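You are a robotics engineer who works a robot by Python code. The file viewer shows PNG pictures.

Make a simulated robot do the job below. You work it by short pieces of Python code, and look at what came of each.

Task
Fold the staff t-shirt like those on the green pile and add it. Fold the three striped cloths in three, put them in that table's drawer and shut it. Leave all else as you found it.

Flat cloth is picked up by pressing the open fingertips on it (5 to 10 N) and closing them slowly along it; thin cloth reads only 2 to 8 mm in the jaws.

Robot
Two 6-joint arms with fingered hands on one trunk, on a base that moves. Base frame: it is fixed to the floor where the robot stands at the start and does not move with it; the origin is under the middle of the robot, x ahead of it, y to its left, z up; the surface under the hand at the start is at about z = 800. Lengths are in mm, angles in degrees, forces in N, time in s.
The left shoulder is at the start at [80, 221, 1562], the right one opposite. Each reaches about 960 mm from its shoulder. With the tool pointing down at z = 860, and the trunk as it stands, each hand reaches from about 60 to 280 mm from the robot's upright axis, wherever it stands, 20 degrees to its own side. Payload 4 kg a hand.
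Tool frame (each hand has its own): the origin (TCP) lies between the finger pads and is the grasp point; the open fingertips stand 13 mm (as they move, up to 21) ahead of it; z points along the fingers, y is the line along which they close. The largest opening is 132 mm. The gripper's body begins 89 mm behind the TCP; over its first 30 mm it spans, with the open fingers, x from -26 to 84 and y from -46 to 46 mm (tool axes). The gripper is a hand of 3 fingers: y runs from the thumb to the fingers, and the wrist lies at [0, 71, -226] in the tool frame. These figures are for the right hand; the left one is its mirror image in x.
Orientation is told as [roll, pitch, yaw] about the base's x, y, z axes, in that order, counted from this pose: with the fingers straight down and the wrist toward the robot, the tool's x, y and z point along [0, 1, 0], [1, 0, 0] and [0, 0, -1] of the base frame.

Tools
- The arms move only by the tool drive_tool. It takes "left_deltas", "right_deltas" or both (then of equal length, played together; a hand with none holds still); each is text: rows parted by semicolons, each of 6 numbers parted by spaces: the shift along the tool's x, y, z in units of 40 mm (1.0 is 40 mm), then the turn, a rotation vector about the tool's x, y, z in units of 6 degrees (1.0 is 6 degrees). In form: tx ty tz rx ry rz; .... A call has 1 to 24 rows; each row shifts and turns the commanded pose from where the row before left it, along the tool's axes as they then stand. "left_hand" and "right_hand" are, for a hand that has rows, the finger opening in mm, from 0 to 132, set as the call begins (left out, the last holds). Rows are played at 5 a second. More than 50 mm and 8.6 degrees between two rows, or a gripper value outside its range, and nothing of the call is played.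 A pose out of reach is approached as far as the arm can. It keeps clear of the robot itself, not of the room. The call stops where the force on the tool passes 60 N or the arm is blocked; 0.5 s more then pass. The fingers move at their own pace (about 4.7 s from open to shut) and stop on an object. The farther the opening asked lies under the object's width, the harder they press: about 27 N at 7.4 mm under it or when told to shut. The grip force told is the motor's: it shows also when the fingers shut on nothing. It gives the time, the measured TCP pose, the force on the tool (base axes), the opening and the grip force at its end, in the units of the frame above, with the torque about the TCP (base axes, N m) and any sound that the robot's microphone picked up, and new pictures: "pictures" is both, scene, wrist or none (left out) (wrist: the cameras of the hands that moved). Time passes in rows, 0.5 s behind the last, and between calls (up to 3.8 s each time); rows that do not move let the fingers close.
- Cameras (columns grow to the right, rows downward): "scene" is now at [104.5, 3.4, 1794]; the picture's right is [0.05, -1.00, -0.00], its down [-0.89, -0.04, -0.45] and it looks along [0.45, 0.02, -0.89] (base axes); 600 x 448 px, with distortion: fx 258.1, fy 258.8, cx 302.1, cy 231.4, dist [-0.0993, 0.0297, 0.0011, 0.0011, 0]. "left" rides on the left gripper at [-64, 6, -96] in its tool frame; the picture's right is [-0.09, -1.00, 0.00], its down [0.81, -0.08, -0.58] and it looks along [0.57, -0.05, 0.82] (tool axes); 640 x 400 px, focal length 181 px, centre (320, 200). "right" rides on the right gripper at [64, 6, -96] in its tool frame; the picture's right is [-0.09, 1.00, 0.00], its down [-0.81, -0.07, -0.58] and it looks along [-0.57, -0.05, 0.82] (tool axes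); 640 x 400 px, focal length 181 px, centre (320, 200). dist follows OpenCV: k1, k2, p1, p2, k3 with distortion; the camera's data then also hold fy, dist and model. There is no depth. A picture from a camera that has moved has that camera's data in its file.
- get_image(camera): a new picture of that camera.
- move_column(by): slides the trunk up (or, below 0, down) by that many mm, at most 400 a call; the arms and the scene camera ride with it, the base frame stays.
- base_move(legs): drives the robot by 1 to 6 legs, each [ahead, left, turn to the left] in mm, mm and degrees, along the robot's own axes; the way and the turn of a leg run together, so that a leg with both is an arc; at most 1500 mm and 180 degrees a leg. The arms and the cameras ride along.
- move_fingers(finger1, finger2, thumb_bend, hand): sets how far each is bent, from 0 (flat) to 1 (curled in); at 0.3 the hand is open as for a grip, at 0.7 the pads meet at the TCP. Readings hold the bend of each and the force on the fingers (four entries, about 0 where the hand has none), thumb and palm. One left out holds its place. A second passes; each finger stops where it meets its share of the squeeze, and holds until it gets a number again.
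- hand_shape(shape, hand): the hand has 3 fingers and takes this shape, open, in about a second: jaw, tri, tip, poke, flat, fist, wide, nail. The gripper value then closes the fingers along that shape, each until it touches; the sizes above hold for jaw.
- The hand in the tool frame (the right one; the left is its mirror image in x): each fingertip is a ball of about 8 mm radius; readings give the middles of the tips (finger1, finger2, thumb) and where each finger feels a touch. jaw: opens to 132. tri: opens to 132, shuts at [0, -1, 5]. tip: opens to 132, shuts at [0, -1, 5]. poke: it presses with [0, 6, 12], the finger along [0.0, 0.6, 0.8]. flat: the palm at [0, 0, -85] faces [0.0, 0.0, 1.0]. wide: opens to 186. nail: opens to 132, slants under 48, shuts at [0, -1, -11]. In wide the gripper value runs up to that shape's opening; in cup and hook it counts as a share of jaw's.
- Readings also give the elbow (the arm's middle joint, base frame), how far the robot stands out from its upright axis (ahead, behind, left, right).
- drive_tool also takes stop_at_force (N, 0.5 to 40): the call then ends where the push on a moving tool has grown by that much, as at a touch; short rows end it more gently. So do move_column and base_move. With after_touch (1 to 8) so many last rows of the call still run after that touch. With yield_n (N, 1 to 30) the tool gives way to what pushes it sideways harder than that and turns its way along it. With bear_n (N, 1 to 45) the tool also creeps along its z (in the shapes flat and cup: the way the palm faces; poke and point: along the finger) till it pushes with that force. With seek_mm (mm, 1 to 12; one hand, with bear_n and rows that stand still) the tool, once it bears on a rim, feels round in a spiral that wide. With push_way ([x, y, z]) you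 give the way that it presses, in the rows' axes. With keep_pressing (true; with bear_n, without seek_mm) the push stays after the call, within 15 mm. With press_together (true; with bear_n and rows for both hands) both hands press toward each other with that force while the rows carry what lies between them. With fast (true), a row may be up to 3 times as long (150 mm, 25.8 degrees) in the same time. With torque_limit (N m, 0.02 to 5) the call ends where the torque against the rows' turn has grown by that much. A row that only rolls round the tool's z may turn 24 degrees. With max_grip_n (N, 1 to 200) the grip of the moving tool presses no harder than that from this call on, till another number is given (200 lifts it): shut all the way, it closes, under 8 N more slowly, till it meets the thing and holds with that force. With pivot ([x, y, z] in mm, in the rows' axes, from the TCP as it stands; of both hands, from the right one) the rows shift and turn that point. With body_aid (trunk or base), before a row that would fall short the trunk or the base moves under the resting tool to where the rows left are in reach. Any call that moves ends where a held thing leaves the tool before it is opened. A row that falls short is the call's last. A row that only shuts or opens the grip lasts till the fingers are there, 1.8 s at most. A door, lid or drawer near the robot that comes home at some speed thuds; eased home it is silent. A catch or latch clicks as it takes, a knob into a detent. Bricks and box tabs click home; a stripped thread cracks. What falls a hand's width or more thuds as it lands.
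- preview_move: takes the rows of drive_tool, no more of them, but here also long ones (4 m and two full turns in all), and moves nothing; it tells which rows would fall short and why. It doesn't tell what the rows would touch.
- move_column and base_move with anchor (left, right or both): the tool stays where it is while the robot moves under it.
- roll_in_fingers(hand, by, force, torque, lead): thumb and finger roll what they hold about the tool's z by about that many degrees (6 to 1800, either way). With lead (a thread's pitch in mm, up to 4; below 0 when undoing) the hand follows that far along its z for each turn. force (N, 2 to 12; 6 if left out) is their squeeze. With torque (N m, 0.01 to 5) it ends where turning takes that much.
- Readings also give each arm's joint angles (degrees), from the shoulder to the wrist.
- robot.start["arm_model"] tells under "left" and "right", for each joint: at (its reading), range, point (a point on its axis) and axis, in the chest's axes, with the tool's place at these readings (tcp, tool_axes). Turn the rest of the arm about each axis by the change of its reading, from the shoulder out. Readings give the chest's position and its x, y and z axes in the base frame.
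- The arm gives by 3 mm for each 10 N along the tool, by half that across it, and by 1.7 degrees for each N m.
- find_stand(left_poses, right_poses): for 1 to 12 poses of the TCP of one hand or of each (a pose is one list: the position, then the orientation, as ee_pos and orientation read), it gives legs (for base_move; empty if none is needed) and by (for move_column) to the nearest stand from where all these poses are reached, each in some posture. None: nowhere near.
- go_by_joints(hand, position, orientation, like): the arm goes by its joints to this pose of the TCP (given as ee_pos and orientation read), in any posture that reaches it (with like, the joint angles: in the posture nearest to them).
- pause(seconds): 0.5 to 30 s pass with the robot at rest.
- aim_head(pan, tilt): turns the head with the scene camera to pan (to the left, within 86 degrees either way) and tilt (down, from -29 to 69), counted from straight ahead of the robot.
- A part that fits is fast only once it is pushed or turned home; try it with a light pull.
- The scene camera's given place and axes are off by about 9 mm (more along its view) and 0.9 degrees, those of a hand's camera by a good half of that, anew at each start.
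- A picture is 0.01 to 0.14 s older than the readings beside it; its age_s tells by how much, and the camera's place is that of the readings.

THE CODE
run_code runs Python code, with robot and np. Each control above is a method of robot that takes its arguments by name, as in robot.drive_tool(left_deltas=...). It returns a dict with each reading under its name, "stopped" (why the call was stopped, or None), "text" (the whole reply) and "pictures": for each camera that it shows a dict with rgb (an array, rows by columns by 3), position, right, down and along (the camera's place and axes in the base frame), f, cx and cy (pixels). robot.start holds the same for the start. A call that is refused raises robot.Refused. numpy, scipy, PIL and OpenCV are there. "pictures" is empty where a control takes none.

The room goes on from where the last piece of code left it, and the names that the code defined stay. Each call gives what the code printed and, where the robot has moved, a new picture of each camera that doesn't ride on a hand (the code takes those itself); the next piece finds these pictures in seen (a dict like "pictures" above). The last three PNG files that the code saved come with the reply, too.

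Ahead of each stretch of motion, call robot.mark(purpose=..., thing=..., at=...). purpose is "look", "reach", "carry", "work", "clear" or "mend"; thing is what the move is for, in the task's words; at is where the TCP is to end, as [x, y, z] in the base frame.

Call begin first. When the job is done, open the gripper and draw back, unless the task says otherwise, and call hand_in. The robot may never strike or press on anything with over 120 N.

Request:
begin()

```text
The code runs in /workdir/runs/start0.
time: 0.0
left_ee_pos: [538.3, 259.9, 897.9]
left_orientation: [0.0, 0.1, 0.0]
left_ft_force: [0.0, 0.0, 0.0]
left_moment: [0.0, 0.0, 0.0]
left_finger_gap: 132.0
left_gripper_force: 0.0
left_shape: jaw
left_bend: [0.3, 0.3, 0.3]
left_finger forces: [0.1, 0.1, 0.0, 0.1, 0.0, 0.1]
left_fingertips: [[-11.5, 74.1, 5.9], [11.8, 74.1, 5.2], [0.0, -74.7, 4.1]]
left_joint angles: [4.3, 27.2, 0.0, 48.7, -3.0, -115.6, -4.6]
left_elbow: [284.0, 236.0, 1246.0]
right_ee_pos: [542.8, -259.2, 898.8]
right_orientation: [0.0, 0.1, -0.1]
right_ft_force: [0.0, 0.0, 0.0]
right_moment: [0.0, 0.0, 0.0]
right_finger_gap: 132.0
right_gripper_force: 0.1
right_shape: jaw
right_bend: [0.3, 0.3, 0.3]
right_finger forces: [0.0, 0.0, 0.0, 0.0, 0.0, 0.0]
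right_fingertips: [[11.8, 73.7, 4.6], [-12.5, 74.4, 5.3], [0.1, -74.5, 4.3]]
right_joint angles: [4.1, 28.2, 0.0, 47.0, -2.9, -115.1, -4.3]
right_elbow: [290.0, -236.0, 1250.0]
trunk travel left (down, up): [-815.0, 25.0]
robot x, y, heading: [-0.1, 1.7, -0.2]
stands out: [670.0, 290.0, 300.0, 300.0]
chest position: [4.8, 0.0, 1562.2]
chest axes: [[1.0, 0.0, -0.0031], [0.0, 1.0, 0.0], [0.0031, 0.0, 1.0]]
head pan, tilt: [2.8, 62.9]
at 0 s; pictures: scene
```

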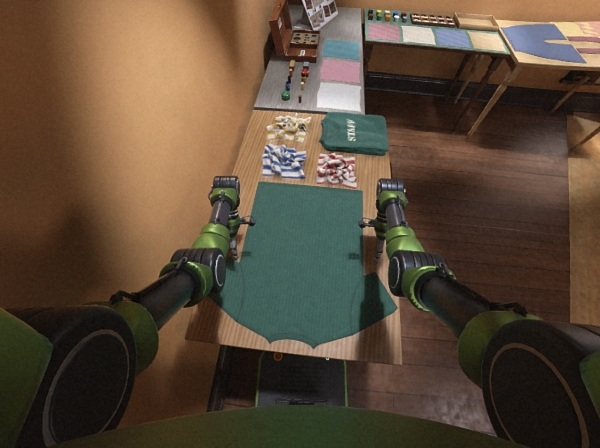

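```python
import numpy as np, cv2, json
from PIL import Image
s=robot.start
print(s.keys())
for k,v in s.items():
    if k not in('pictures','text'): print(k,v)
print({k:{kk:vv for kk,vv in v.items() if kk!='rgb'} for k,v in s['pictures'].items()})
def save(p,name,scale=1,crop=None):
    im=p['rgb'] if isinstance(p,dict) else p
    if crop: im=im[crop[1]:crop[3],crop[0]:crop[2]]
    im=cv2.resize(im,None,fx=scale,fy=scale,interpolation=cv2.INTER_CUBIC)
    Image.fromarray(im).save(name)
sc=robot.get_image(camera='scene')
print(sc.keys())
P0=sc['pictures']['scene']
save(P0,'scene.png',2.5)
L=robot.get_image(camera='left')['pictures']['left'];R=robot.get_image(camera='right')['pictures']['right']
save(L,'l.png',2);save(R,'r.png',2)
print({k:v for k,v in L.items() if k!='rgb'})
```

```text
dict_keys(['stopped', 'text', 'time', 'left_ee_pos', 'left_orientation', 'left_ft_force', 'left_moment', 'left_finger_gap', 'left_gripper_force', 'left_shape', 'left_bend', 'left_finger forces', 'left_fingertips', 'left_joint angles', 'left_elbow', 'right_ee_pos', 'right_orientation', 'right_ft_force', 'right_moment', 'right_finger_gap', 'right_gripper_force', 'right_shape', 'right_bend', 'right_finger forces', 'right_fingertips', 'right_joint angles', 'right_elbow', 'trunk travel left (down, up)', 'robot x, y, heading', 'stands out', 'chest position', 'chest axes', 'head pan, tilt', 'pictures', 'arm_model'])
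stopped None
time 0.0
left_ee_pos [538.3, 259.9, 897.9]
left_orientation [0.0, 0.1, 0.0]
left_ft_force [0.0, 0.0, 0.0]
left_moment [0.0, 0.0, 0.0]
left_finger_gap 132.0
left_gripper_force 0.0
left_shape jaw
left_bend [0.3, 0.3, 0.3]
left_finger forces [0.1, 0.1, 0.0, 0.1, 0.0, 0.1]
left_fingertips [[-11.5, 74.1, 5.9], [11.8, 74.1, 5.2], [0.0, -74.7, 4.1]]
left_joint angles [4.3, 27.2, 0.0, 48.7, -3.0, -115.6, -4.6]
left_elbow [284.0, 236.0, 1246.0]
right_ee_pos [542.8, -259.2, 898.8]
right_orientation [0.0, 0.1, -0.1]
right_ft_force [0.0, 0.0, 0.0]
right_moment [0.0, 0.0, 0.0]
right_finger_gap 132.0
right_gripper_force 0.1
right_shape jaw
right_bend [0.3, 0.3, 0.3]
right_finger forces [0.0, 0.0, 0.0, 0.0, 0.0, 0.0]
right_fingertips [[11.8, 73.7, 4.6], [-12.5, 74.4, 5.3], [0.1, -74.5, 4.3]]
right_joint angles [4.1, 28.2, 0.0, 47.0, -2.9, -115.1, -4.3]
right_elbow [290.0, -236.0, 1250.0]
trunk travel left (down, up) [-815.0, 25.0]
robot x, y, heading [-0.1, 1.7, -0.2]
stands out [670.0, 290.0, 300.0, 300.0]
chest position [4.8, 0.0, 1562.2]
chest axes [[1.0, 0.0, -0.0031], [0.0, 1.0, 0.0], [0.0031, 0.0, 1.0]]
head pan, tilt [2.8, 62.9]
arm_model {'left': {'at': [4.25, 27.15, 0.0, 48.67, -3.03, -115.59, -4.58], 'range': [[-107.0, 107.0], [-66.0, 124.0], [0.0, 0.0], [2.0, 147.0], [-164.0, 164.0], [-115.0, 115.0], [-172.0, 172.0]], 'point': [[74.8, 220.8, 104.0], [75.2, 220.8, 0.4], [126.7, 224.6, -99.6], [280.5, 236.0, -315.3], [377.2, 243.2, -378.6], [602.3, 259.9, -434.9], [557.5, 259.9, -488.8]], 'axis': [[-0.0031, 0.0, 1.0], [0.0742, -0.9972, 0.0002], [0.0, 0.0, 0.0], [0.0742, -0.9972, 0.0002], [-0.9676, -0.0719, 0.242], [0.0613, -0.9968, -0.051], [0.6387, -0.0001, 0.7694]], 'slides': [False, False, False, False, False, False, False], 'tcp': [532.7, 259.9, -660.9], 'tool_axes':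 [[0.0002, 1.0, 0.0], [1.0, -0.0002, 0.0053], [0.0053, 0.0, -1.0]]}, 'right': {'at': [4.13, 28.23, 0.0, 47.05, -2.93, -115.12, -4.34], 'range': [[-107.0, 107.0], [-66.0, 124.0], [0.0, 0.0], [2.0, 147.0], [-164.0, 164.0], [-115.0, 115.0], [-172.0, 172.0]], 'point': [[74.8, -220.8, 104.0], [75.2, -220.8, 0.4], [128.5, -224.7, -98.6], [286.4, -236.0, -311.4], [382.5, -242.9, -375.6], [607.1, -259.1, -434.0], [562.3, -259.1, -487.9]], 'axis': [[0.0031, 0.0, -1.0], [-0.072, -0.9974, -0.0002], [0.0, 0.0, 0.0], [-0.072, -0.9974, -0.0002], [0.9654, -0.0696, -0.2511], [-0.0591, -0.997, 0.0492], [-0.6397, 0.0, -0.7686]], 'slides': [False, False, False, False, False, False, False], 'tcp': [537.3, -259.2, -659.9], 'tool_axes': [[0.001, 1.0, -0.0008], [1.0, -0.001, 0.004], [0.004, -0.0008, -1.0]]}}
{'scene': {'position': array([ 104.5,    3.4, 1794. ]), 'right': array([ 4.820e-02, -9.988e-01, -1.000e-04]), 'down': array([-0.8906, -0.0429, -0.4528]), 'along': array([ 0.4523,  0.022 , -0.8916]), 'f': 258.1, 'cx': 302.1, 'cy': 231.4, 'fy': 258.8, 'dist': array([-0.0993,  0.0297,  0.0011,  0.0011,  0.    ]), 'model': 'radial', 'age_s': 0.015}, 'right': {'position': array([ 549.7, -195.4,  994.8]), 'right': array([ 0.9956, -0.0933, -0.0021]), 'down': array([-0.075 , -0.8136,  0.5765]), 'along': array([-0.0555, -0.5739, -0.8171]), 'f': 180.6, 'cx': 320.0, 'cy': 200.0, 'age_s': 0.017}, 'left': {'position': array([543.9, 195.8, 995.3]), 'right': array([-9.957e-01, -9.270e-02,  9.000e-04]), 'down': array([-0.0754,  0.815 ,  0.5747]), 'along': array([-0.0541,  0.572 , -0.8184]), 'f': 180.6, 'cx': 320.0, 'cy': 200.0, 'age_s': 0.04}}
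dict_keys(['stopped', 'text', 'taken', 'pictures'])
{'position': array([543.9, 195.8, 995.3]), 'right': array([-9.957e-01, -9.270e-02,  9.000e-04]), 'down': array([-0.0754,  0.815 ,  0.5747]), 'along': array([-0.0541,  0.572 , -0.8184]), 'f': 180.6, 'cx': 320.0, 'cy': 200.0, 'age_s': 0.04}
at 0 s; pictures: scene.png, l.png, r.png
```

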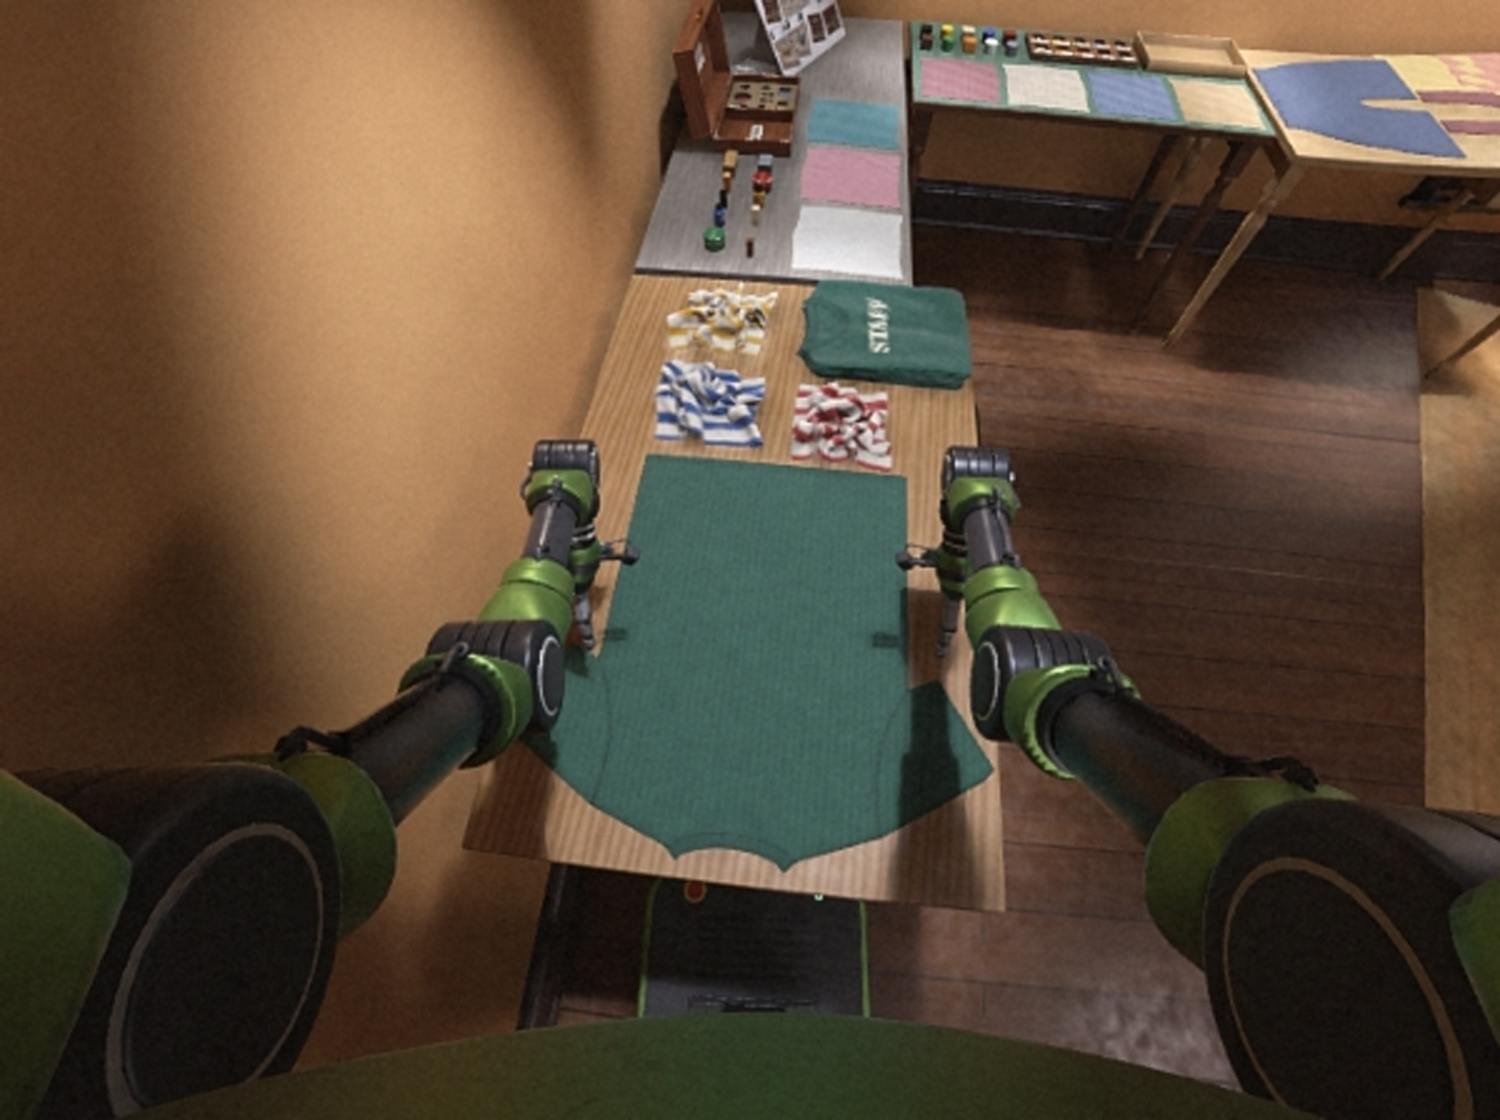

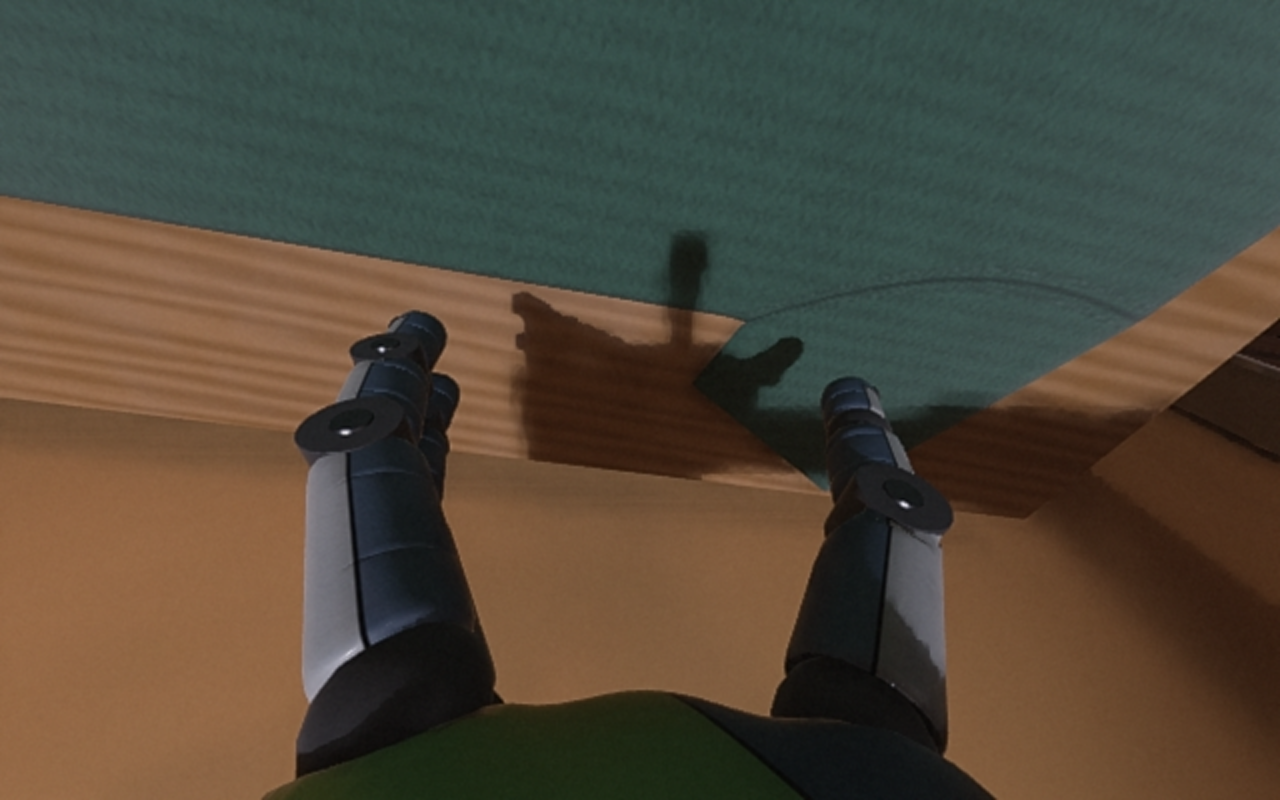

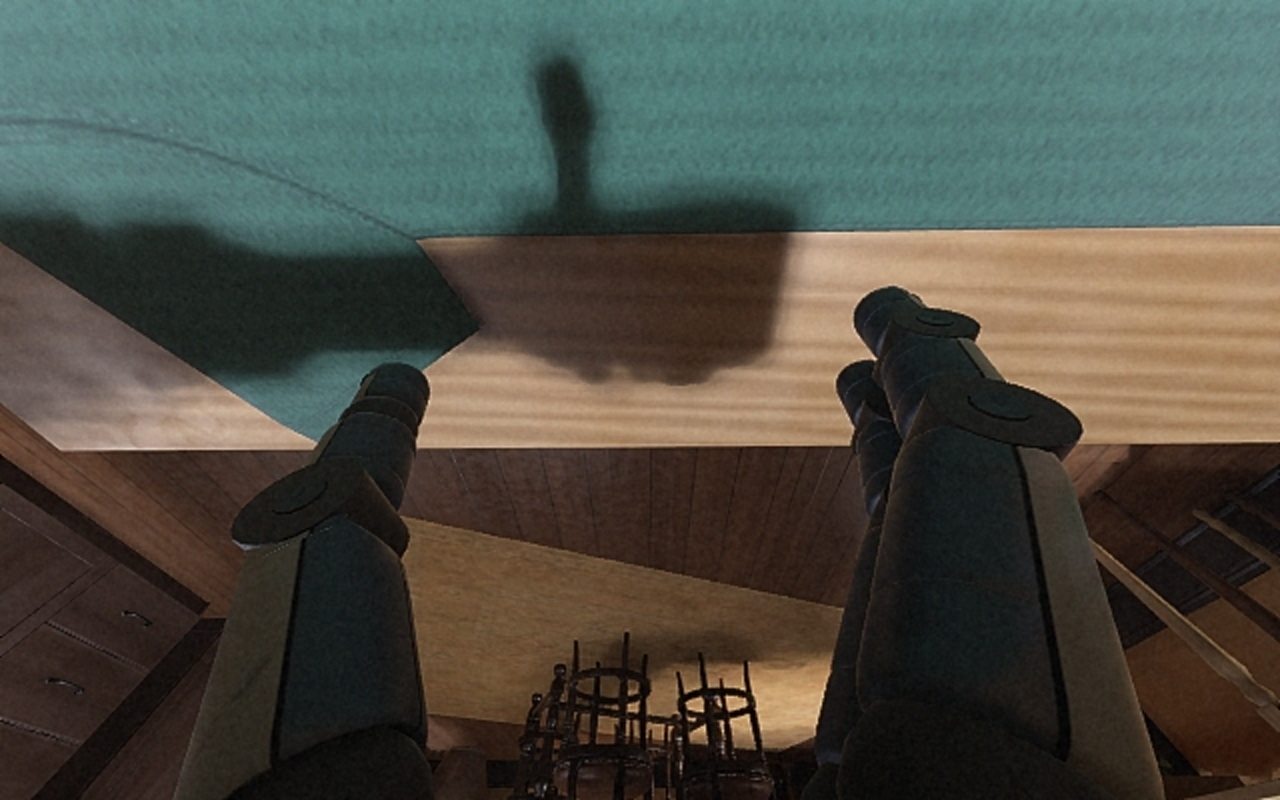

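```python
def proj(p,X):
    X=np.asarray(X,float); d=X-p['position']
    z=d@p['along']; x=(d@p['right'])/z; y=(d@p['down'])/z
    if 'dist' in p and p['dist'] is not None:
        k1,k2,p1,p2,k3=p['dist']; r2=x*x+y*y
        f=1+k1*r2+k2*r2**2+k3*r2**3
        x,y=x*f+2*p1*x*y+p2*(r2+2*x*x), y*f+p1*(r2+2*y*y)+2*p2*x*y
    u=p['f']*x+p['cx']; v=p.get('fy',p['f'])*y+p['cy']
    u=np.where(z>1,u,-1e4)
    return np.stack([u,v],-1)
def ray(p,u,v):
    K=np.array([[p['f'],0,p['cx']],[0,p.get('fy',p['f']),p['cy']],[0,0,1.]])
    D=np.array(p['dist'],float) if 'dist' in p else np.zeros(5)
    x,y=cv2.undistortPointsIter(np.array([[[u,v]]],float),K,D,None,None,(3,50,1e-9))[0,0]
    r=x*p['right']+y*p['down']+p['along']; return r/np.linalg.norm(r)
def hit(p,u,v,z=800):
    r=ray(p,u,v); return p['position']+r*(z-p['position'][2])/r[2]
def ortho(p,x0,x1,y0,y1,z=800,res=1.0,name=None,grid=100,marks=()):
    # image up = +x , image right = -y
    xs=np.arange(x1,x0,-res); ys=np.arange(y1,y0,-res)
    X,Y=np.meshgrid(xs,ys,indexing='ij')
    uv=proj(p,np.stack([X,Y,np.full_like(X,z)],-1)).astype(np.float32)
    im=cv2.remap(p['rgb'],uv[...,0],uv[...,1],cv2.INTER_CUBIC)
    raw=im.copy()
    if grid:
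        ov=im.copy()
        for x in np.arange(np.ceil(x0/grid)*grid,x1,grid):
            r=int((x1-x)/res); cv2.line(ov,(0,r),(im.shape[1],r),(255,255,255),1); cv2.putText(im,str(int(x)),(2,r-2),0,0.45,(255,255,0),1);cv2.putText(ov,str(int(x)),(2,r-2),0,0.45,(255,255,0),1)
        for y in np.arange(np.ceil(y0/grid)*grid,y1,grid):
            c=int((y1-y)/res); cv2.line(ov,(c,0),(c,im.shape[0]),(255,255,255),1); cv2.putText(im,str(int(y)),(c+2,12),0,0.45,(255,255,0),1);cv2.putText(ov,str(int(y)),(c+2,12),0,0.45,(255,255,0),1)
        im=cv2.addWeighted(im,0.7,ov,0.3,0)
    for m in marks:
        cv2.circle(im,(int((y1-m[1])/res),int((x1-m[0])/res)),4,(255,0,255),1)
    if name: Image.fromarray(im).save(name)
    return raw
def avg(cam,n=6):
    ps=[robot.get_image(camera=cam)['pictures'][cam] for i in range(n)]
    p=dict(ps[-1]); p['rgb']=np.mean([q['rgb'].astype(float) for q in ps],0).round().astype(np.uint8); return p
P0=avg('scene',10)
ortho(P0,100,1600,-450,500,res=1.2,name='o.png')
save(P0,'c.png',8,(250,100,400,195))
```

```text
at 0 s; pictures: o.png, c.png
```

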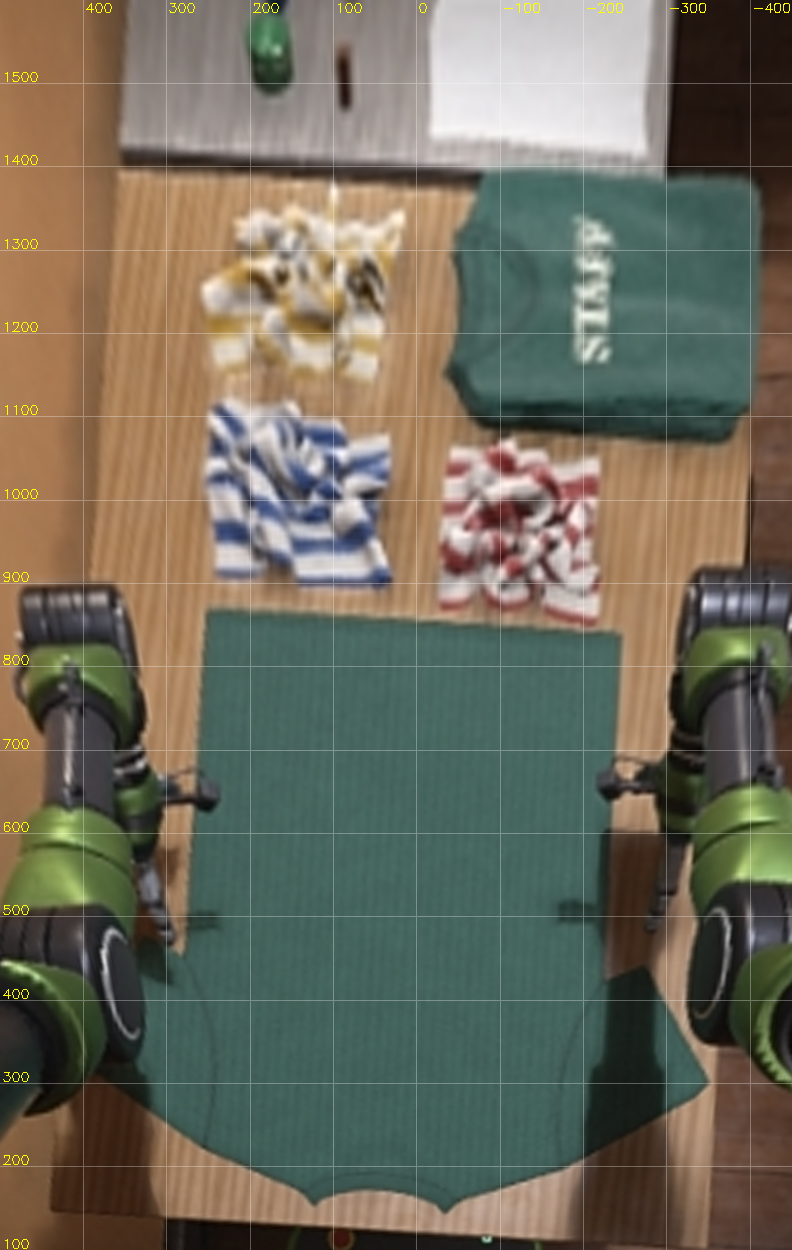

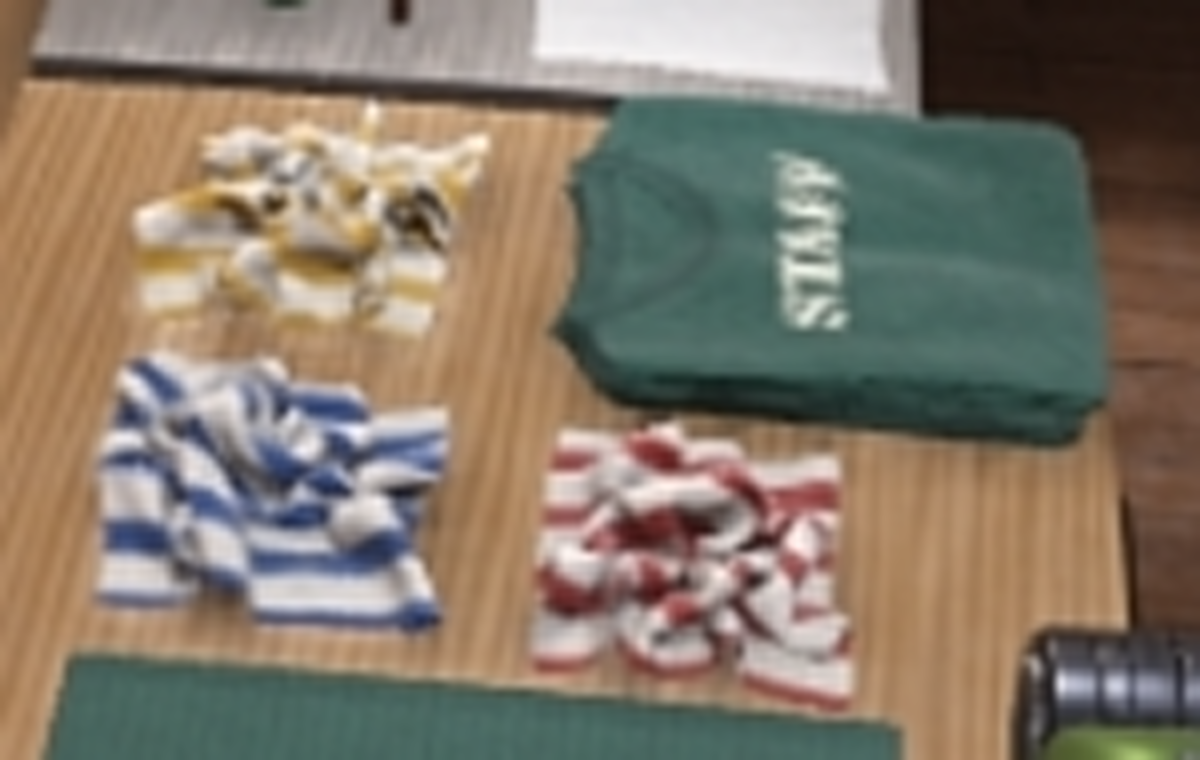

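```python
from scipy.spatial.transform import Rotation as Rot
from scipy.optimize import least_squares
AM=robot.start['arm_model']
R0=np.array([[0,1,0],[1,0,0],[0,0,-1.]]).T
def o2R(o): return Rot.from_euler('xyz',o,degrees=True).as_matrix()@R0
def R2o(R): return Rot.from_matrix(R@R0.T).as_euler('xyz',degrees=True)
def rodr(a,t):
    a=np.asarray(a,float); a=a/np.linalg.norm(a); K=np.array([[0,-a[2],a[1]],[a[2],0,-a[0]],[-a[1],a[0],0]])
    return np.eye(3)+np.sin(t)*K+(1-np.cos(t))*K@K
IDX=[0,1,3,4,5,6]
def fk(h,q):
    m=AM[h]; R=np.eye(3); t=np.zeros(3); pts=[]
    for i in IDX:
        p=np.array(m['point'][i]); pts.append(R@p+t)
        Ri=rodr(m['axis'][i],np.radians(q[i]-m['at'][i]))
        t=R@(p-Ri@p)+t; R=R@Ri
    return R@np.array(m['tcp'])+t, R@np.array(m['tool_axes']).T, pts
def ik(h,pos,R,chest,heading,q0=None):
    Rc=rodr([0,0,1],np.radians(heading)); p=Rc.T@(np.array(pos,float)-chest); Rt=Rc.T@R
    m=AM[h]; lo=np.array([m['range'][i][0] for i in IDX]); hi=np.array([m['range'][i][1] for i in IDX])
    def full(x):
        q=np.zeros(7); q[IDX]=x; return q
    def f(x):
        a,b,_=fk(h,full(x)); return np.r_[a-p,200*Rot.from_matrix(b@Rt.T).as_rotvec()]
    if q0 is None: q0=m['at']
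    x0=np.clip(np.array(q0,float)[IDX],lo+.5,hi-.5)
    r=least_squares(f,x0,bounds=(lo,hi),max_nfev=60)
    q=full(r.x); pts=fk(h,q)[2]
    return q,np.linalg.norm(r.fun),Rc@pts[2]+chest,Rc@pts[4]+chest
np.set_printoptions(precision=1,suppress=True,linewidth=160)
for name,uv,z in [('tabNL',(186,339),800),('tabNR',(402,364),800),('baseboard',(222,380),0),('baseL',(257,380),300),('baseR',(347,380),300),('slot',(300,401),300),('chest',(300,405),1660)]:
    print(name,hit(P0,*uv,z))
for zs in (1562,1400,1300,1200,1100):
  for yaw in (0,45,90,135,160,-45,-90,-135,-160):
    ok=[];q0=list(AM['right']['at']); q0[6]=0
    for x in range(100,950,50):
        best=None
        for s7 in (yaw,-yaw):
            q0[6]=s7; q0[5]=-80
            q,e,el,w=ik('right',[x,-260,813],o2R([0,0,yaw]),np.array([4.8,0,zs]),0,q0)
            if best is None or e<best[1]: best=(q,e,el)
        if best[1]<2: ok.append((x,int(best[2][2])))
    print(zs,yaw,ok[:1],ok[-1:],len(ok))
save(P0,'c.png',6,(190,330,410,448))
```

```text
tabNL [146.9 433.1 800. ]
tabNR [ 103.3 -349.   800. ]
baseboard [-42.  496.6   0. ]
baseL [ -4.7 231.9 300. ]
baseR [  18.3 -231.6  300. ]
slot [-87.8   5.6 300. ]
chest [  85.7    3.5 1660. ]
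1562 0 [(100, 1233)] [(500, 1269)] 9
1562 45 [(100, 1245)] [(500, 1235)] 9
1562 90 [(100, 1260)] [(550, 1236)] 10
1562 135 [(100, 1293)] [(600, 1235)] 11
1562 160 [(100, 1300)] [(600, 1222)] 11
1562 -45 [(100, 1228)] [(500, 1244)] 9
1562 -90 [(100, 1228)] [(550, 1250)] 10
1562 -135 [(100, 1321)] [(600, 1244)] 11
1562 -160 [(100, 1314)] [(600, 1225)] 11
1400 0 [] [] 0
1400 45 [(100, 1128)] [(650, 1182)] 3
1400 90 [(100, 1155)] [(700, 1185)] 13
1400 135 [(100, 1212)] [(750, 1182)] 14
1400 160 [(150, 1173)] [(750, 1143)] 13
1400 -45 [(650, 1211)] [(650, 1211)] 1
1400 -90 [(250, 1051)] [(650, 1113)] 9
1400 -135 [(150, 1113)] [(750, 1211)] 13
1400 -160 [(150, 1134)] [(750, 1149)] 13
1300 0 [] [] 0
1300 45 [(700, 1141)] [(700, 1141)] 1
1300 90 [(200, 992)] [(750, 1145)] 12
1300 135 [(250, 995)] [(800, 1140)] 12
1300 160 [(250, 1008)] [(800, 1091)] 12
1300 -45 [] [] 0
1300 -90 [(550, 954)] [(700, 1054)] 4
1300 -135 [(200, 1000)] [(750, 1050)] 12
1300 -160 [(250, 994)] [(800, 1097)] 12
1200 0 [] [] 0
1200 45 [] [] 0
1200 90 [(650, 917)] [(750, 1013)] 3
1200 135 [(400, 823)] [(800, 1012)] 9
1200 160 [(400, 823)] [(850, 1115)] 10
1200 -45 [] [] 0
1200 -90 [(700, 964)] [(750, 1027)] 2
1200 -135 [(350, 824)] [(800, 1022)] 10
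1200 -160 [(400, 823)] [(800, 993)] 9
1100 0 [] [] 0
1100 45 [] [] 0
1100 90 [(750, 939)] [(800, 1068)] 2
1100 135 [(550, 778)] [(850, 1068)] 7
1100 160 [(500, 757)] [(850, 996)] 8
1100 -45 [] [] 0
1100 -90 [(750, 951)] [(750, 951)] 1
1100 -135 [(550, 781)] [(800, 946)] 6
1100 -160 [(500, 758)] [(850, 1002)] 8
at 0 s; pictures: c.png
```

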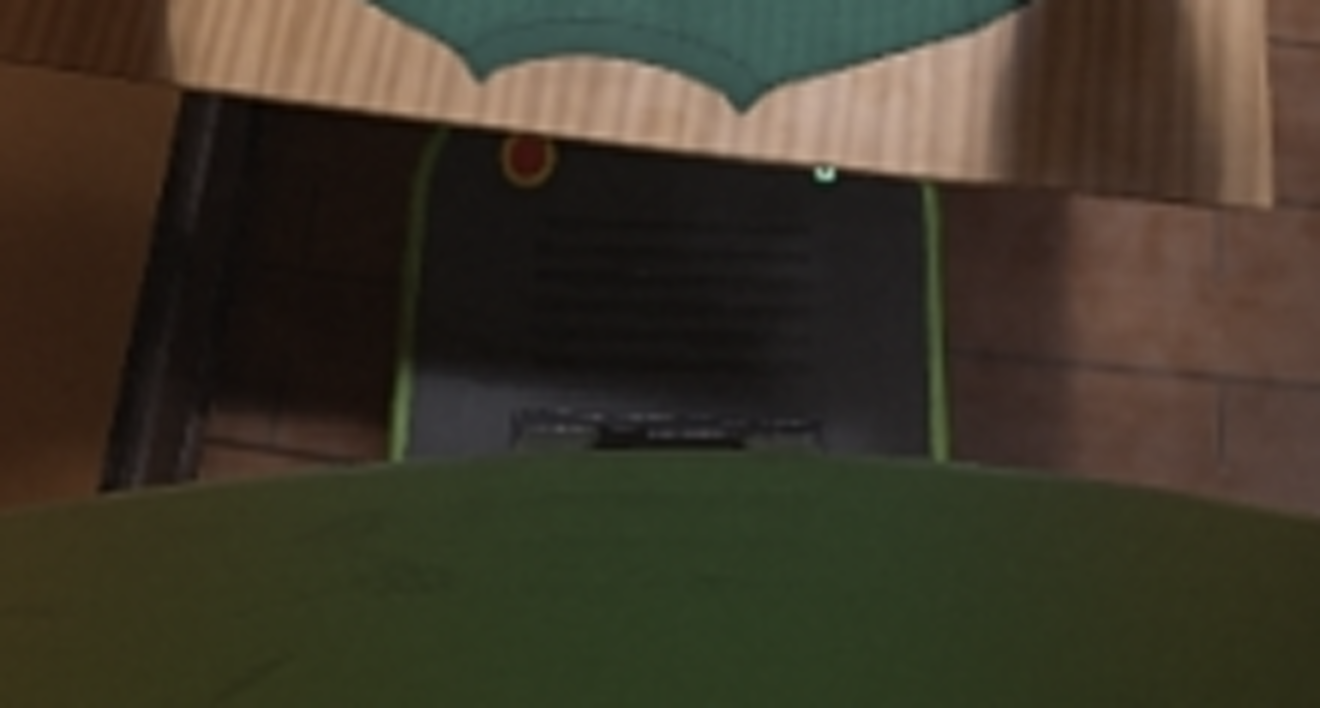

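```python
robot.mark(purpose='look',thing='floor beside the table',at=[542.8,-259.2,898.8])
r=robot.aim_head(pan=-84,tilt=42)
P1=avg('scene',4); save(P1,'s.png',2)
ortho(P1,-1200,1500,-2200,300,z=0,res=3,name='o.png',grid=200)
```

```text
at 2 s; pictures: scene, s.png, o.png
```

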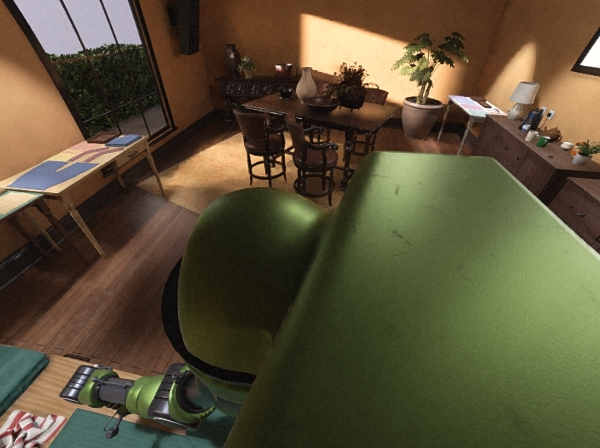

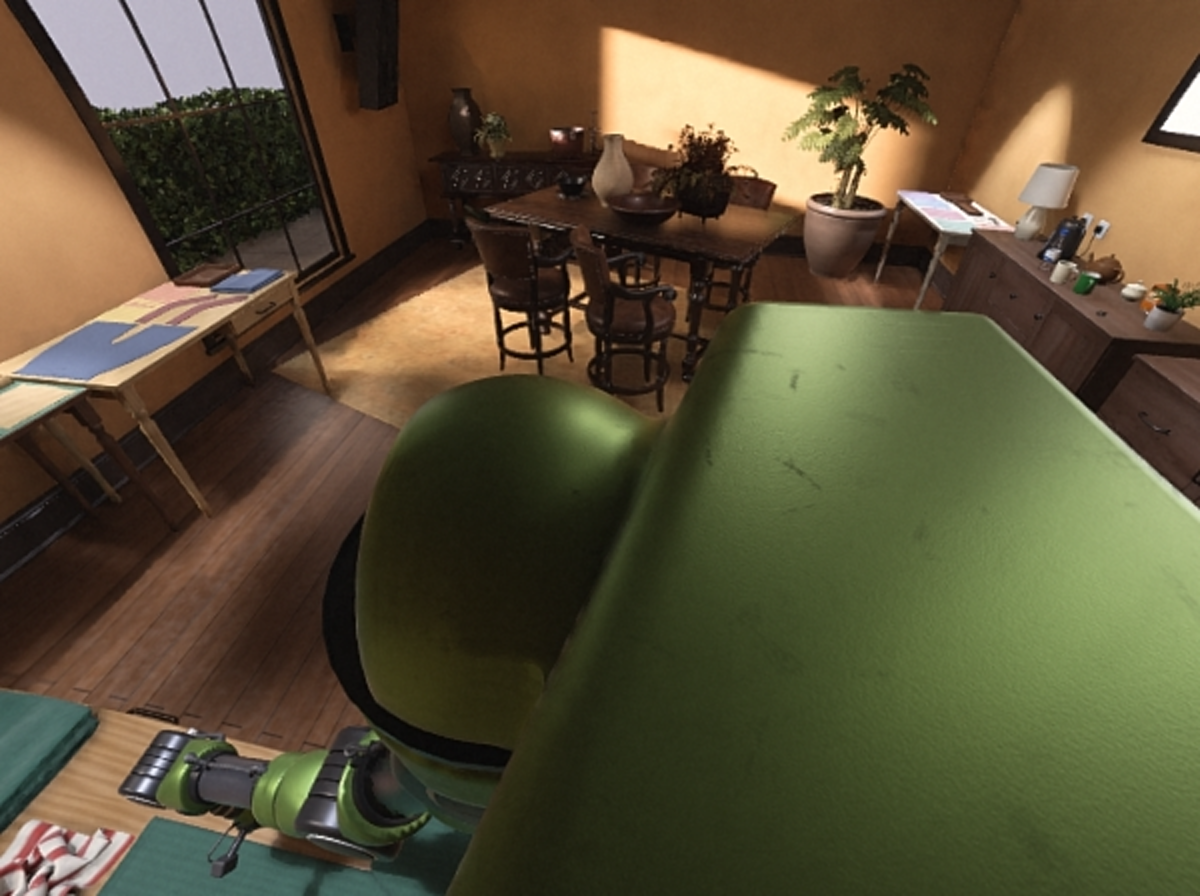

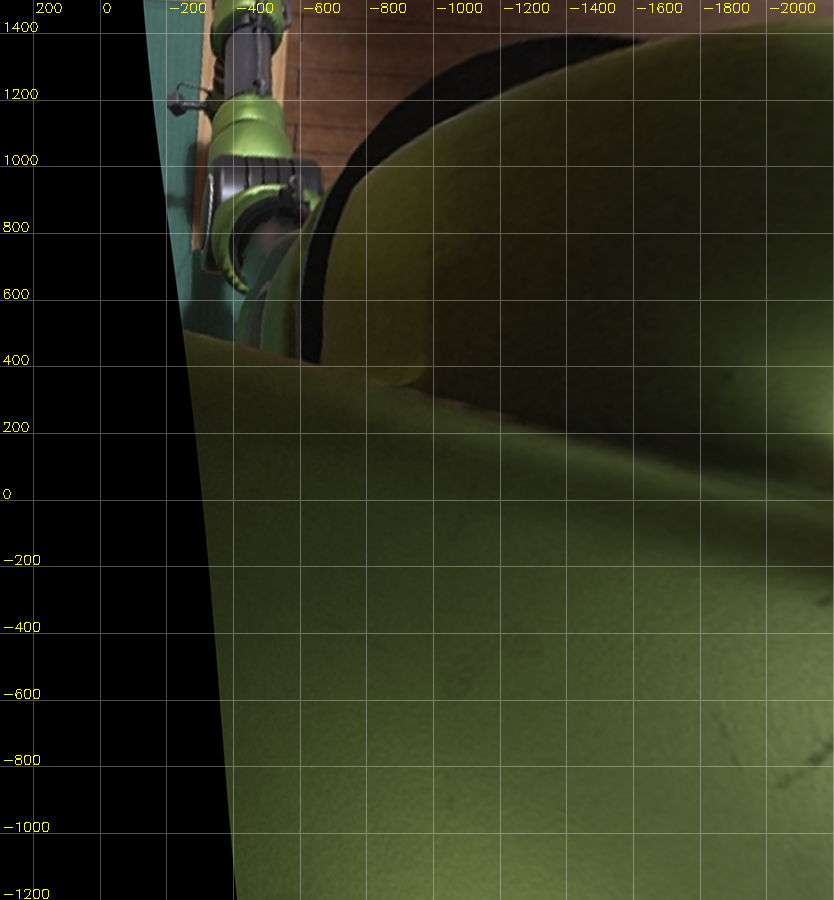

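```python
print(hit(P1,77,357,740),hit(P1,545,210,0),hit(P1,548,204,0),hit(P1,470,160,0), hit(P1,565,178,800),hit(P1,558,170,850))
ortho(R,-2200,1800,-3000,0,z=0,res=4,name='o.png',grid=200)
print([hit(R,u/2,v/2,0) for u,v in [(0,410),(210,615),(410,520),(840,605)]])
print([hit(L,u/2,v/2,0) for u,v in [(1170,410),(1275,460),(1240,355)]])
save(P1,'c.png',8,(0,330,130,448))
```

```text
[1043.8 -391.8  740. ] [-2763.2 -2841.1    -0. ] [-2891.1 -2986.5     0. ] [-2299.4 -4133.3     0. ] [-2016.6 -2150.    800. ] [-1949.7 -2189.2   850. ]
[array([-1722.9,  -733.2,     0. ]), array([-2162.6, -2193.9,     0. ]), array([ -588.8, -1446.1,     0. ]), array([ 1467.8, -2398.1,     0. ])]
[array([-1340.9,   765.5,     0. ]), array([-1963.3,   947. ,     0. ]), array([-1359. ,   550.3,    -0. ])]
at 2 s; pictures: o.png, c.png
```

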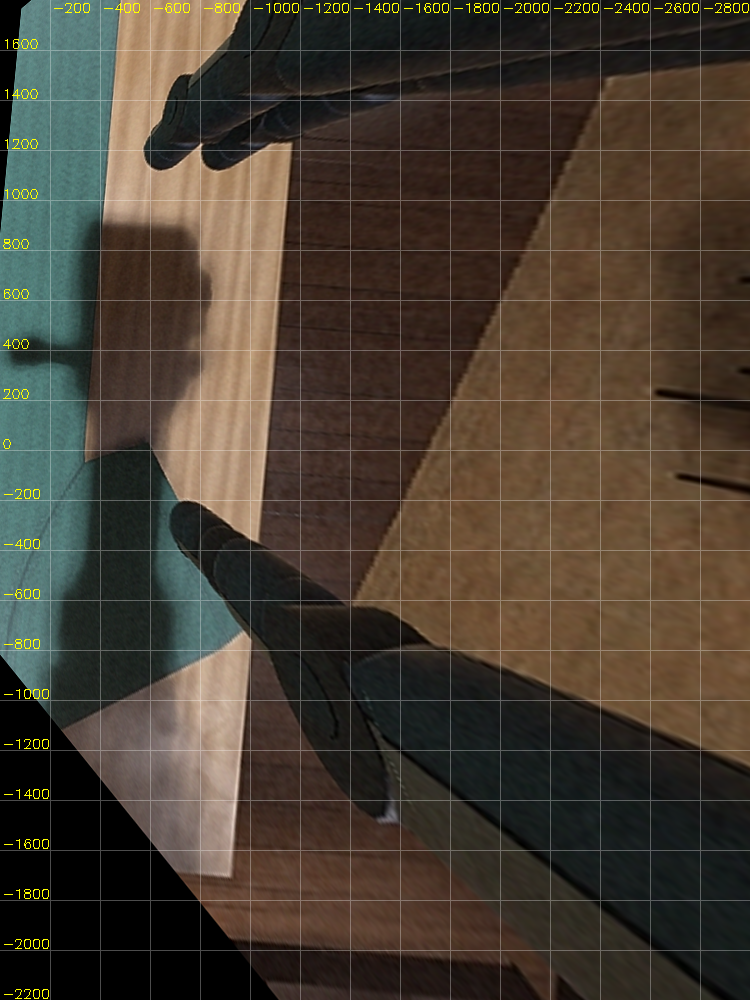

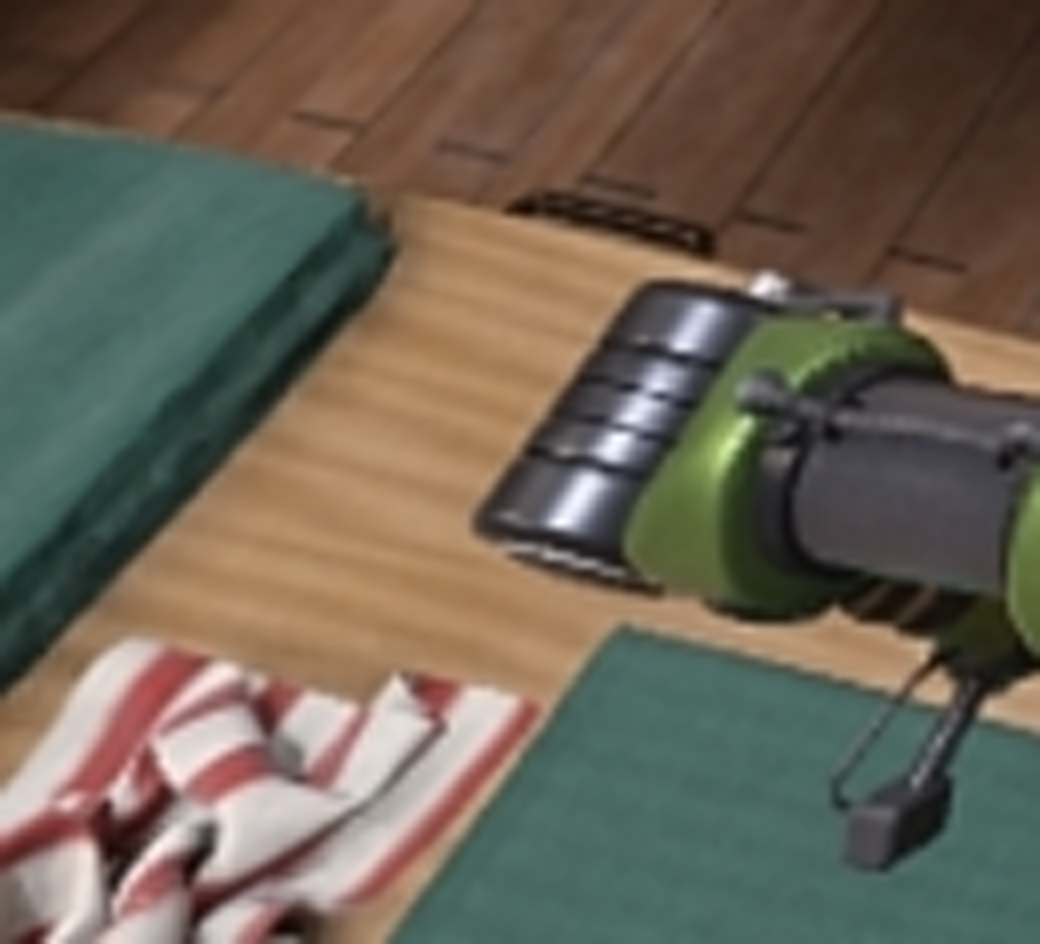

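```python
LAST=dict(robot.start)
def upd(r):
    LAST.update({k:v for k,v in r.items() if k not in('pictures',)}); return r
def leg(p0,p1):
    th=np.radians(p1[2]-p0[2]); h=np.radians(p0[2])
    d=np.array([[np.cos(h),np.sin(h)],[-np.sin(h),np.cos(h)]])@(np.array(p1[:2],float)-p0[:2])
    if abs(th)<1e-4: v=d
    else: v=np.linalg.solve(np.array([[np.sin(th),-(1-np.cos(th))],[1-np.cos(th),np.sin(th)]])/th,d)
    return [float(round(v[0],1)),float(round(v[1],1)),float(round(np.degrees(th),2))]
def legs(*poses):
    p=list(LAST['robot x, y, heading']); out=[]
    for q in poses: out.append(leg(p,q)); p=q
    return out
def path(lg):
    p=np.array(LAST['robot x, y, heading'],float); out=[]
    for a,l,t in lg:
        for i in range(40):
            h=np.radians(p[2]+t/80); p=p+np.array([a*np.cos(h)-l*np.sin(h),a*np.sin(h)+l*np.cos(h),t])/40; out.append(p)
    return np.array(out)
lg=legs([-300,0,0],[-150,-680,35],[480,-900,87]); print(lg)
pp=path(lg); print(np.min(np.linalg.norm(pp[:,:2]-[103,-349],axis=1)[40:]))
robot.mark(purpose='reach',thing='staff t-shirt, from the long side of the table',at=[768,-372,899])
upd(robot.aim_head(pan=0,tilt=55))
r=upd(robot.base_move(legs=lg)); print(r['text'])
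P2=avg('scene',8); save(P2,'s.png',2.5)
```

```text
[[-299.9, -2.2, 0.2], [-62.4, -704.5, 35.0], [117.0, -680.8, 52.0]]
367.99341085223205
time: 13.0
left_ee_pos: [240.2, -336.0, 898.4]
left_orientation: [0.1, 0.1, 85.9]
left_ft_force: [-0.2, -0.2, -0.4]
left_moment: [0.02, -0.06, 0.01]
left_finger_gap: 132.0
left_gripper_force: 0.1
left_shape: jaw
left_bend: [0.3, 0.3, 0.3]
left_finger forces: [0.1, 0.0, 0.0, 0.0, 0.0, 0.0]
left_fingertips: [[-11.5, 74.1, 5.9], [11.8, 74.1, 5.2], [0.0, -74.7, 4.1]]
left_joint angles: [4.3, 27.2, 0.0, 48.6, -3.0, -115.6, -4.6]
left_elbow: [244.1, -591.0, 1246.0]
right_ee_pos: [758.3, -368.9, 898.3]
right_orientation: [0.1, 0.2, 85.8]
right_ft_force: [0.4, 0.2, 0.0]
right_moment: [-0.01, 0.03, 0.0]
right_finger_gap: 132.0
right_gripper_force: 0.0
right_shape: jaw
right_bend: [0.3, 0.3, 0.3]
right_finger forces: [0.0, 0.0, 0.1, 0.0, 0.0, 0.1]
right_fingertips: [[11.8, 73.7, 4.6], [-12.5, 74.4, 5.3], [0.1, -74.5, 4.3]]
right_joint angles: [4.1, 28.3, 0.0, 46.9, -2.9, -115.2, -4.3]
right_elbow: [715.0, -619.0, 1250.0]
trunk travel left (down, up): [-815.0, 25.0]
robot x, y, heading: [457.6, -891.1, 85.7]
stands out: [670.0, 290.0, 300.0, 300.0]
chest position: [462.5, -886.8, 1562.2]
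chest axes: [[0.072, 0.9974, -0.0033], [-0.9974, 0.072, 0.002], [0.0023, 0.0031, 1.0]]
head pan, tilt: [0.0, 55.0]
cut short: leg 3
at 13 s; pictures: scene, s.png
```

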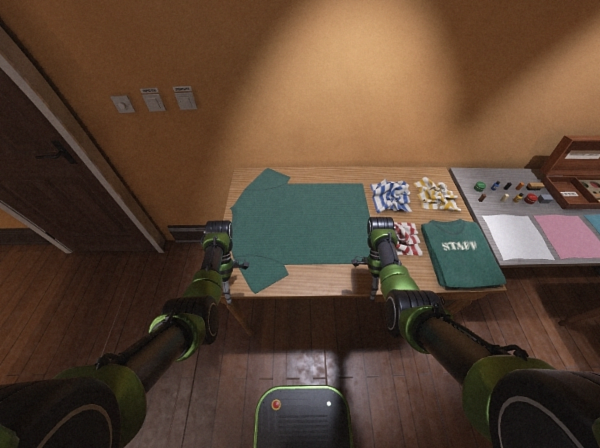

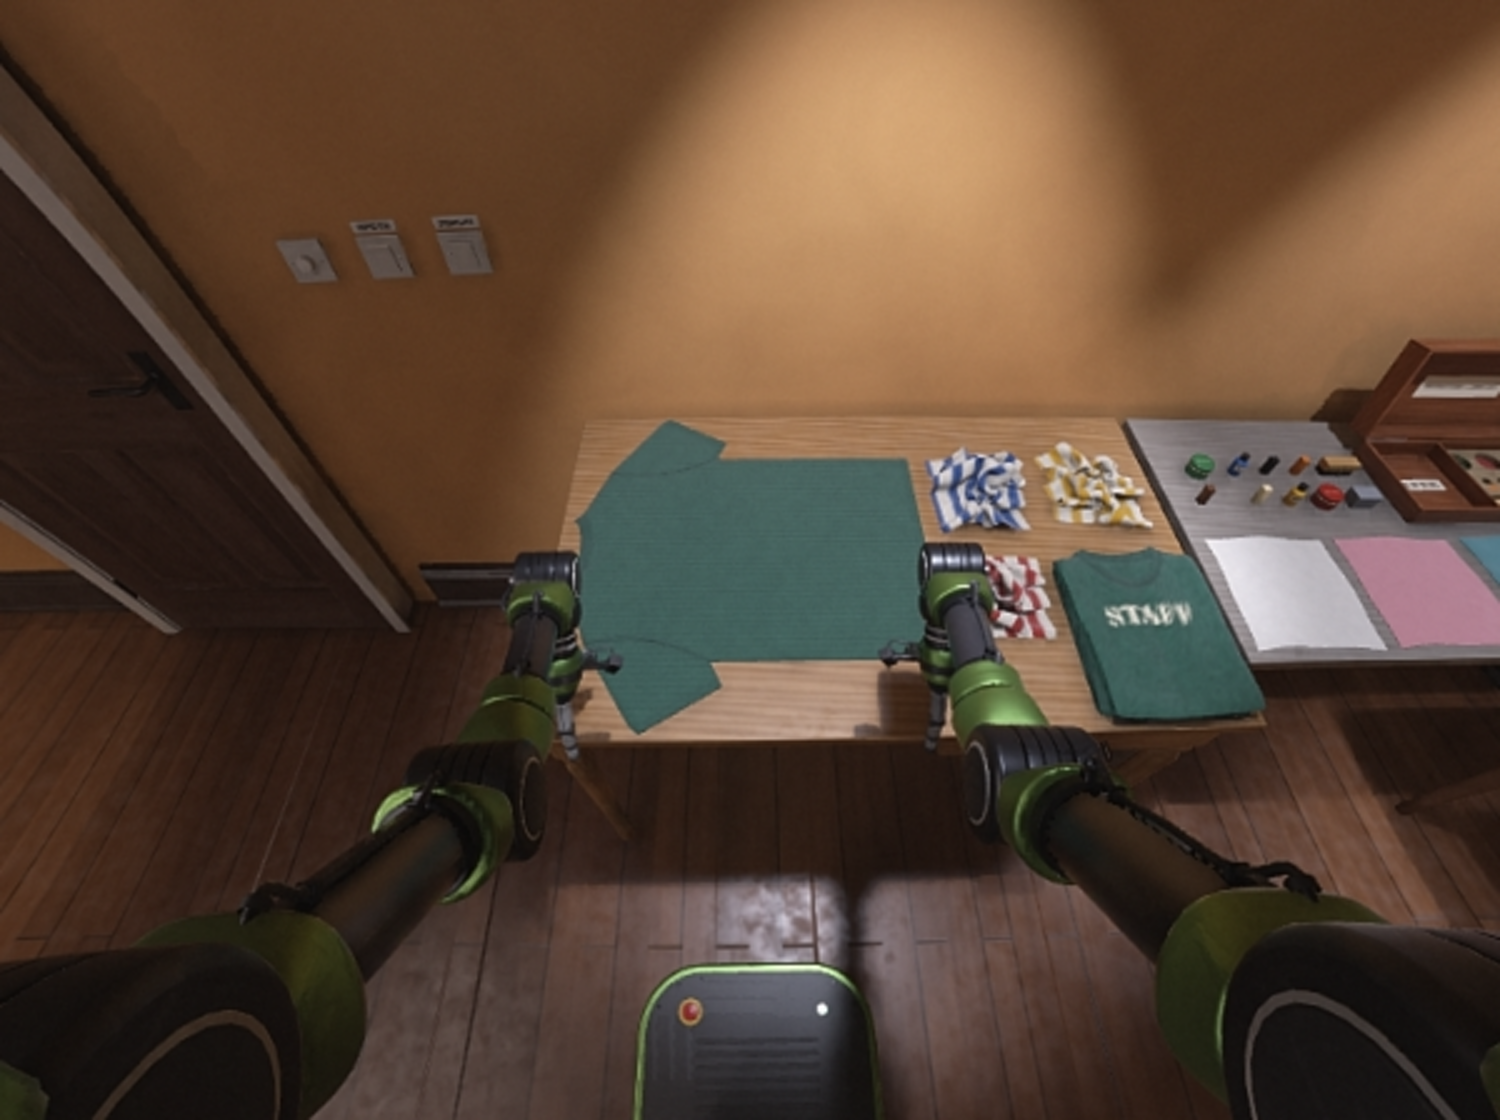

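```python
print(r['stopped'], {k:v for k,v in P2.items() if k!='rgb'})
def ortho2(p,x0,x1,y0,y1,z=800,res=1.0,name=None,grid=100,marks=(),lines=()):
    # image right = +x , up = +y
    xs=np.arange(x0,x1,res); ys=np.arange(y1,y0,-res)
    X,Y=np.meshgrid(xs,ys)
    uv=proj(p,np.stack([X,Y,np.full_like(X,z)],-1)).astype(np.float32)
    im=cv2.remap(p['rgb'],uv[...,0],uv[...,1],cv2.INTER_CUBIC); raw=im.copy()
    if grid:
        ov=im.copy()
        for x in np.arange(np.ceil(x0/grid)*grid,x1,grid):
            c=int((x-x0)/res); cv2.line(ov,(c,0),(c,im.shape[0]),(255,255,255),1)
            for I in(im,ov): cv2.putText(I,str(int(x)),(c+2,12),0,0.45,(255,255,0),1)
        for y in np.arange(np.ceil(y0/grid)*grid,y1,grid):
            r_=int((y1-y)/res); cv2.line(ov,(0,r_),(im.shape[1],r_),(255,255,255),1)
            for I in(im,ov): cv2.putText(I,str(int(y)),(2,r_-2),0,0.45,(255,255,0),1)
        im=cv2.addWeighted(im,0.75,ov,0.25,0)
    px=lambda m:(int((m[0]-x0)/res),int((y1-m[1])/res))
    for m in marks: cv2.circle(im,px(m),4,(255,0,255),1)
    for a,b in lines: cv2.line(im,px(a),px(b),(255,0,255),1)
    if name: Image.fromarray(im).save(name)
    return raw
ortho2(P2,50,1500,-480,500,name='a.png'); ortho2(P0,50,1500,-480,500,name='b.png')
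save(P2,'c.png',9,(400,205,520,320))
```

```text
None {'position': array([ 470.9, -777. , 1804.1]), 'right': array([ 1. , -0.1, -0. ]), 'down': array([-0.1, -0.8, -0.6]), 'along': array([ 0. ,  0.6, -0.8]), 'f': 258.1, 'cx': 302.1, 'cy': 231.4, 'fy': 258.8, 'dist': array([-0.1,  0. ,  0. ,  0. ,  0. ]), 'model': 'radial', 'age_s': 0.03}
at 13 s; pictures: a.png, b.png, c.png
```

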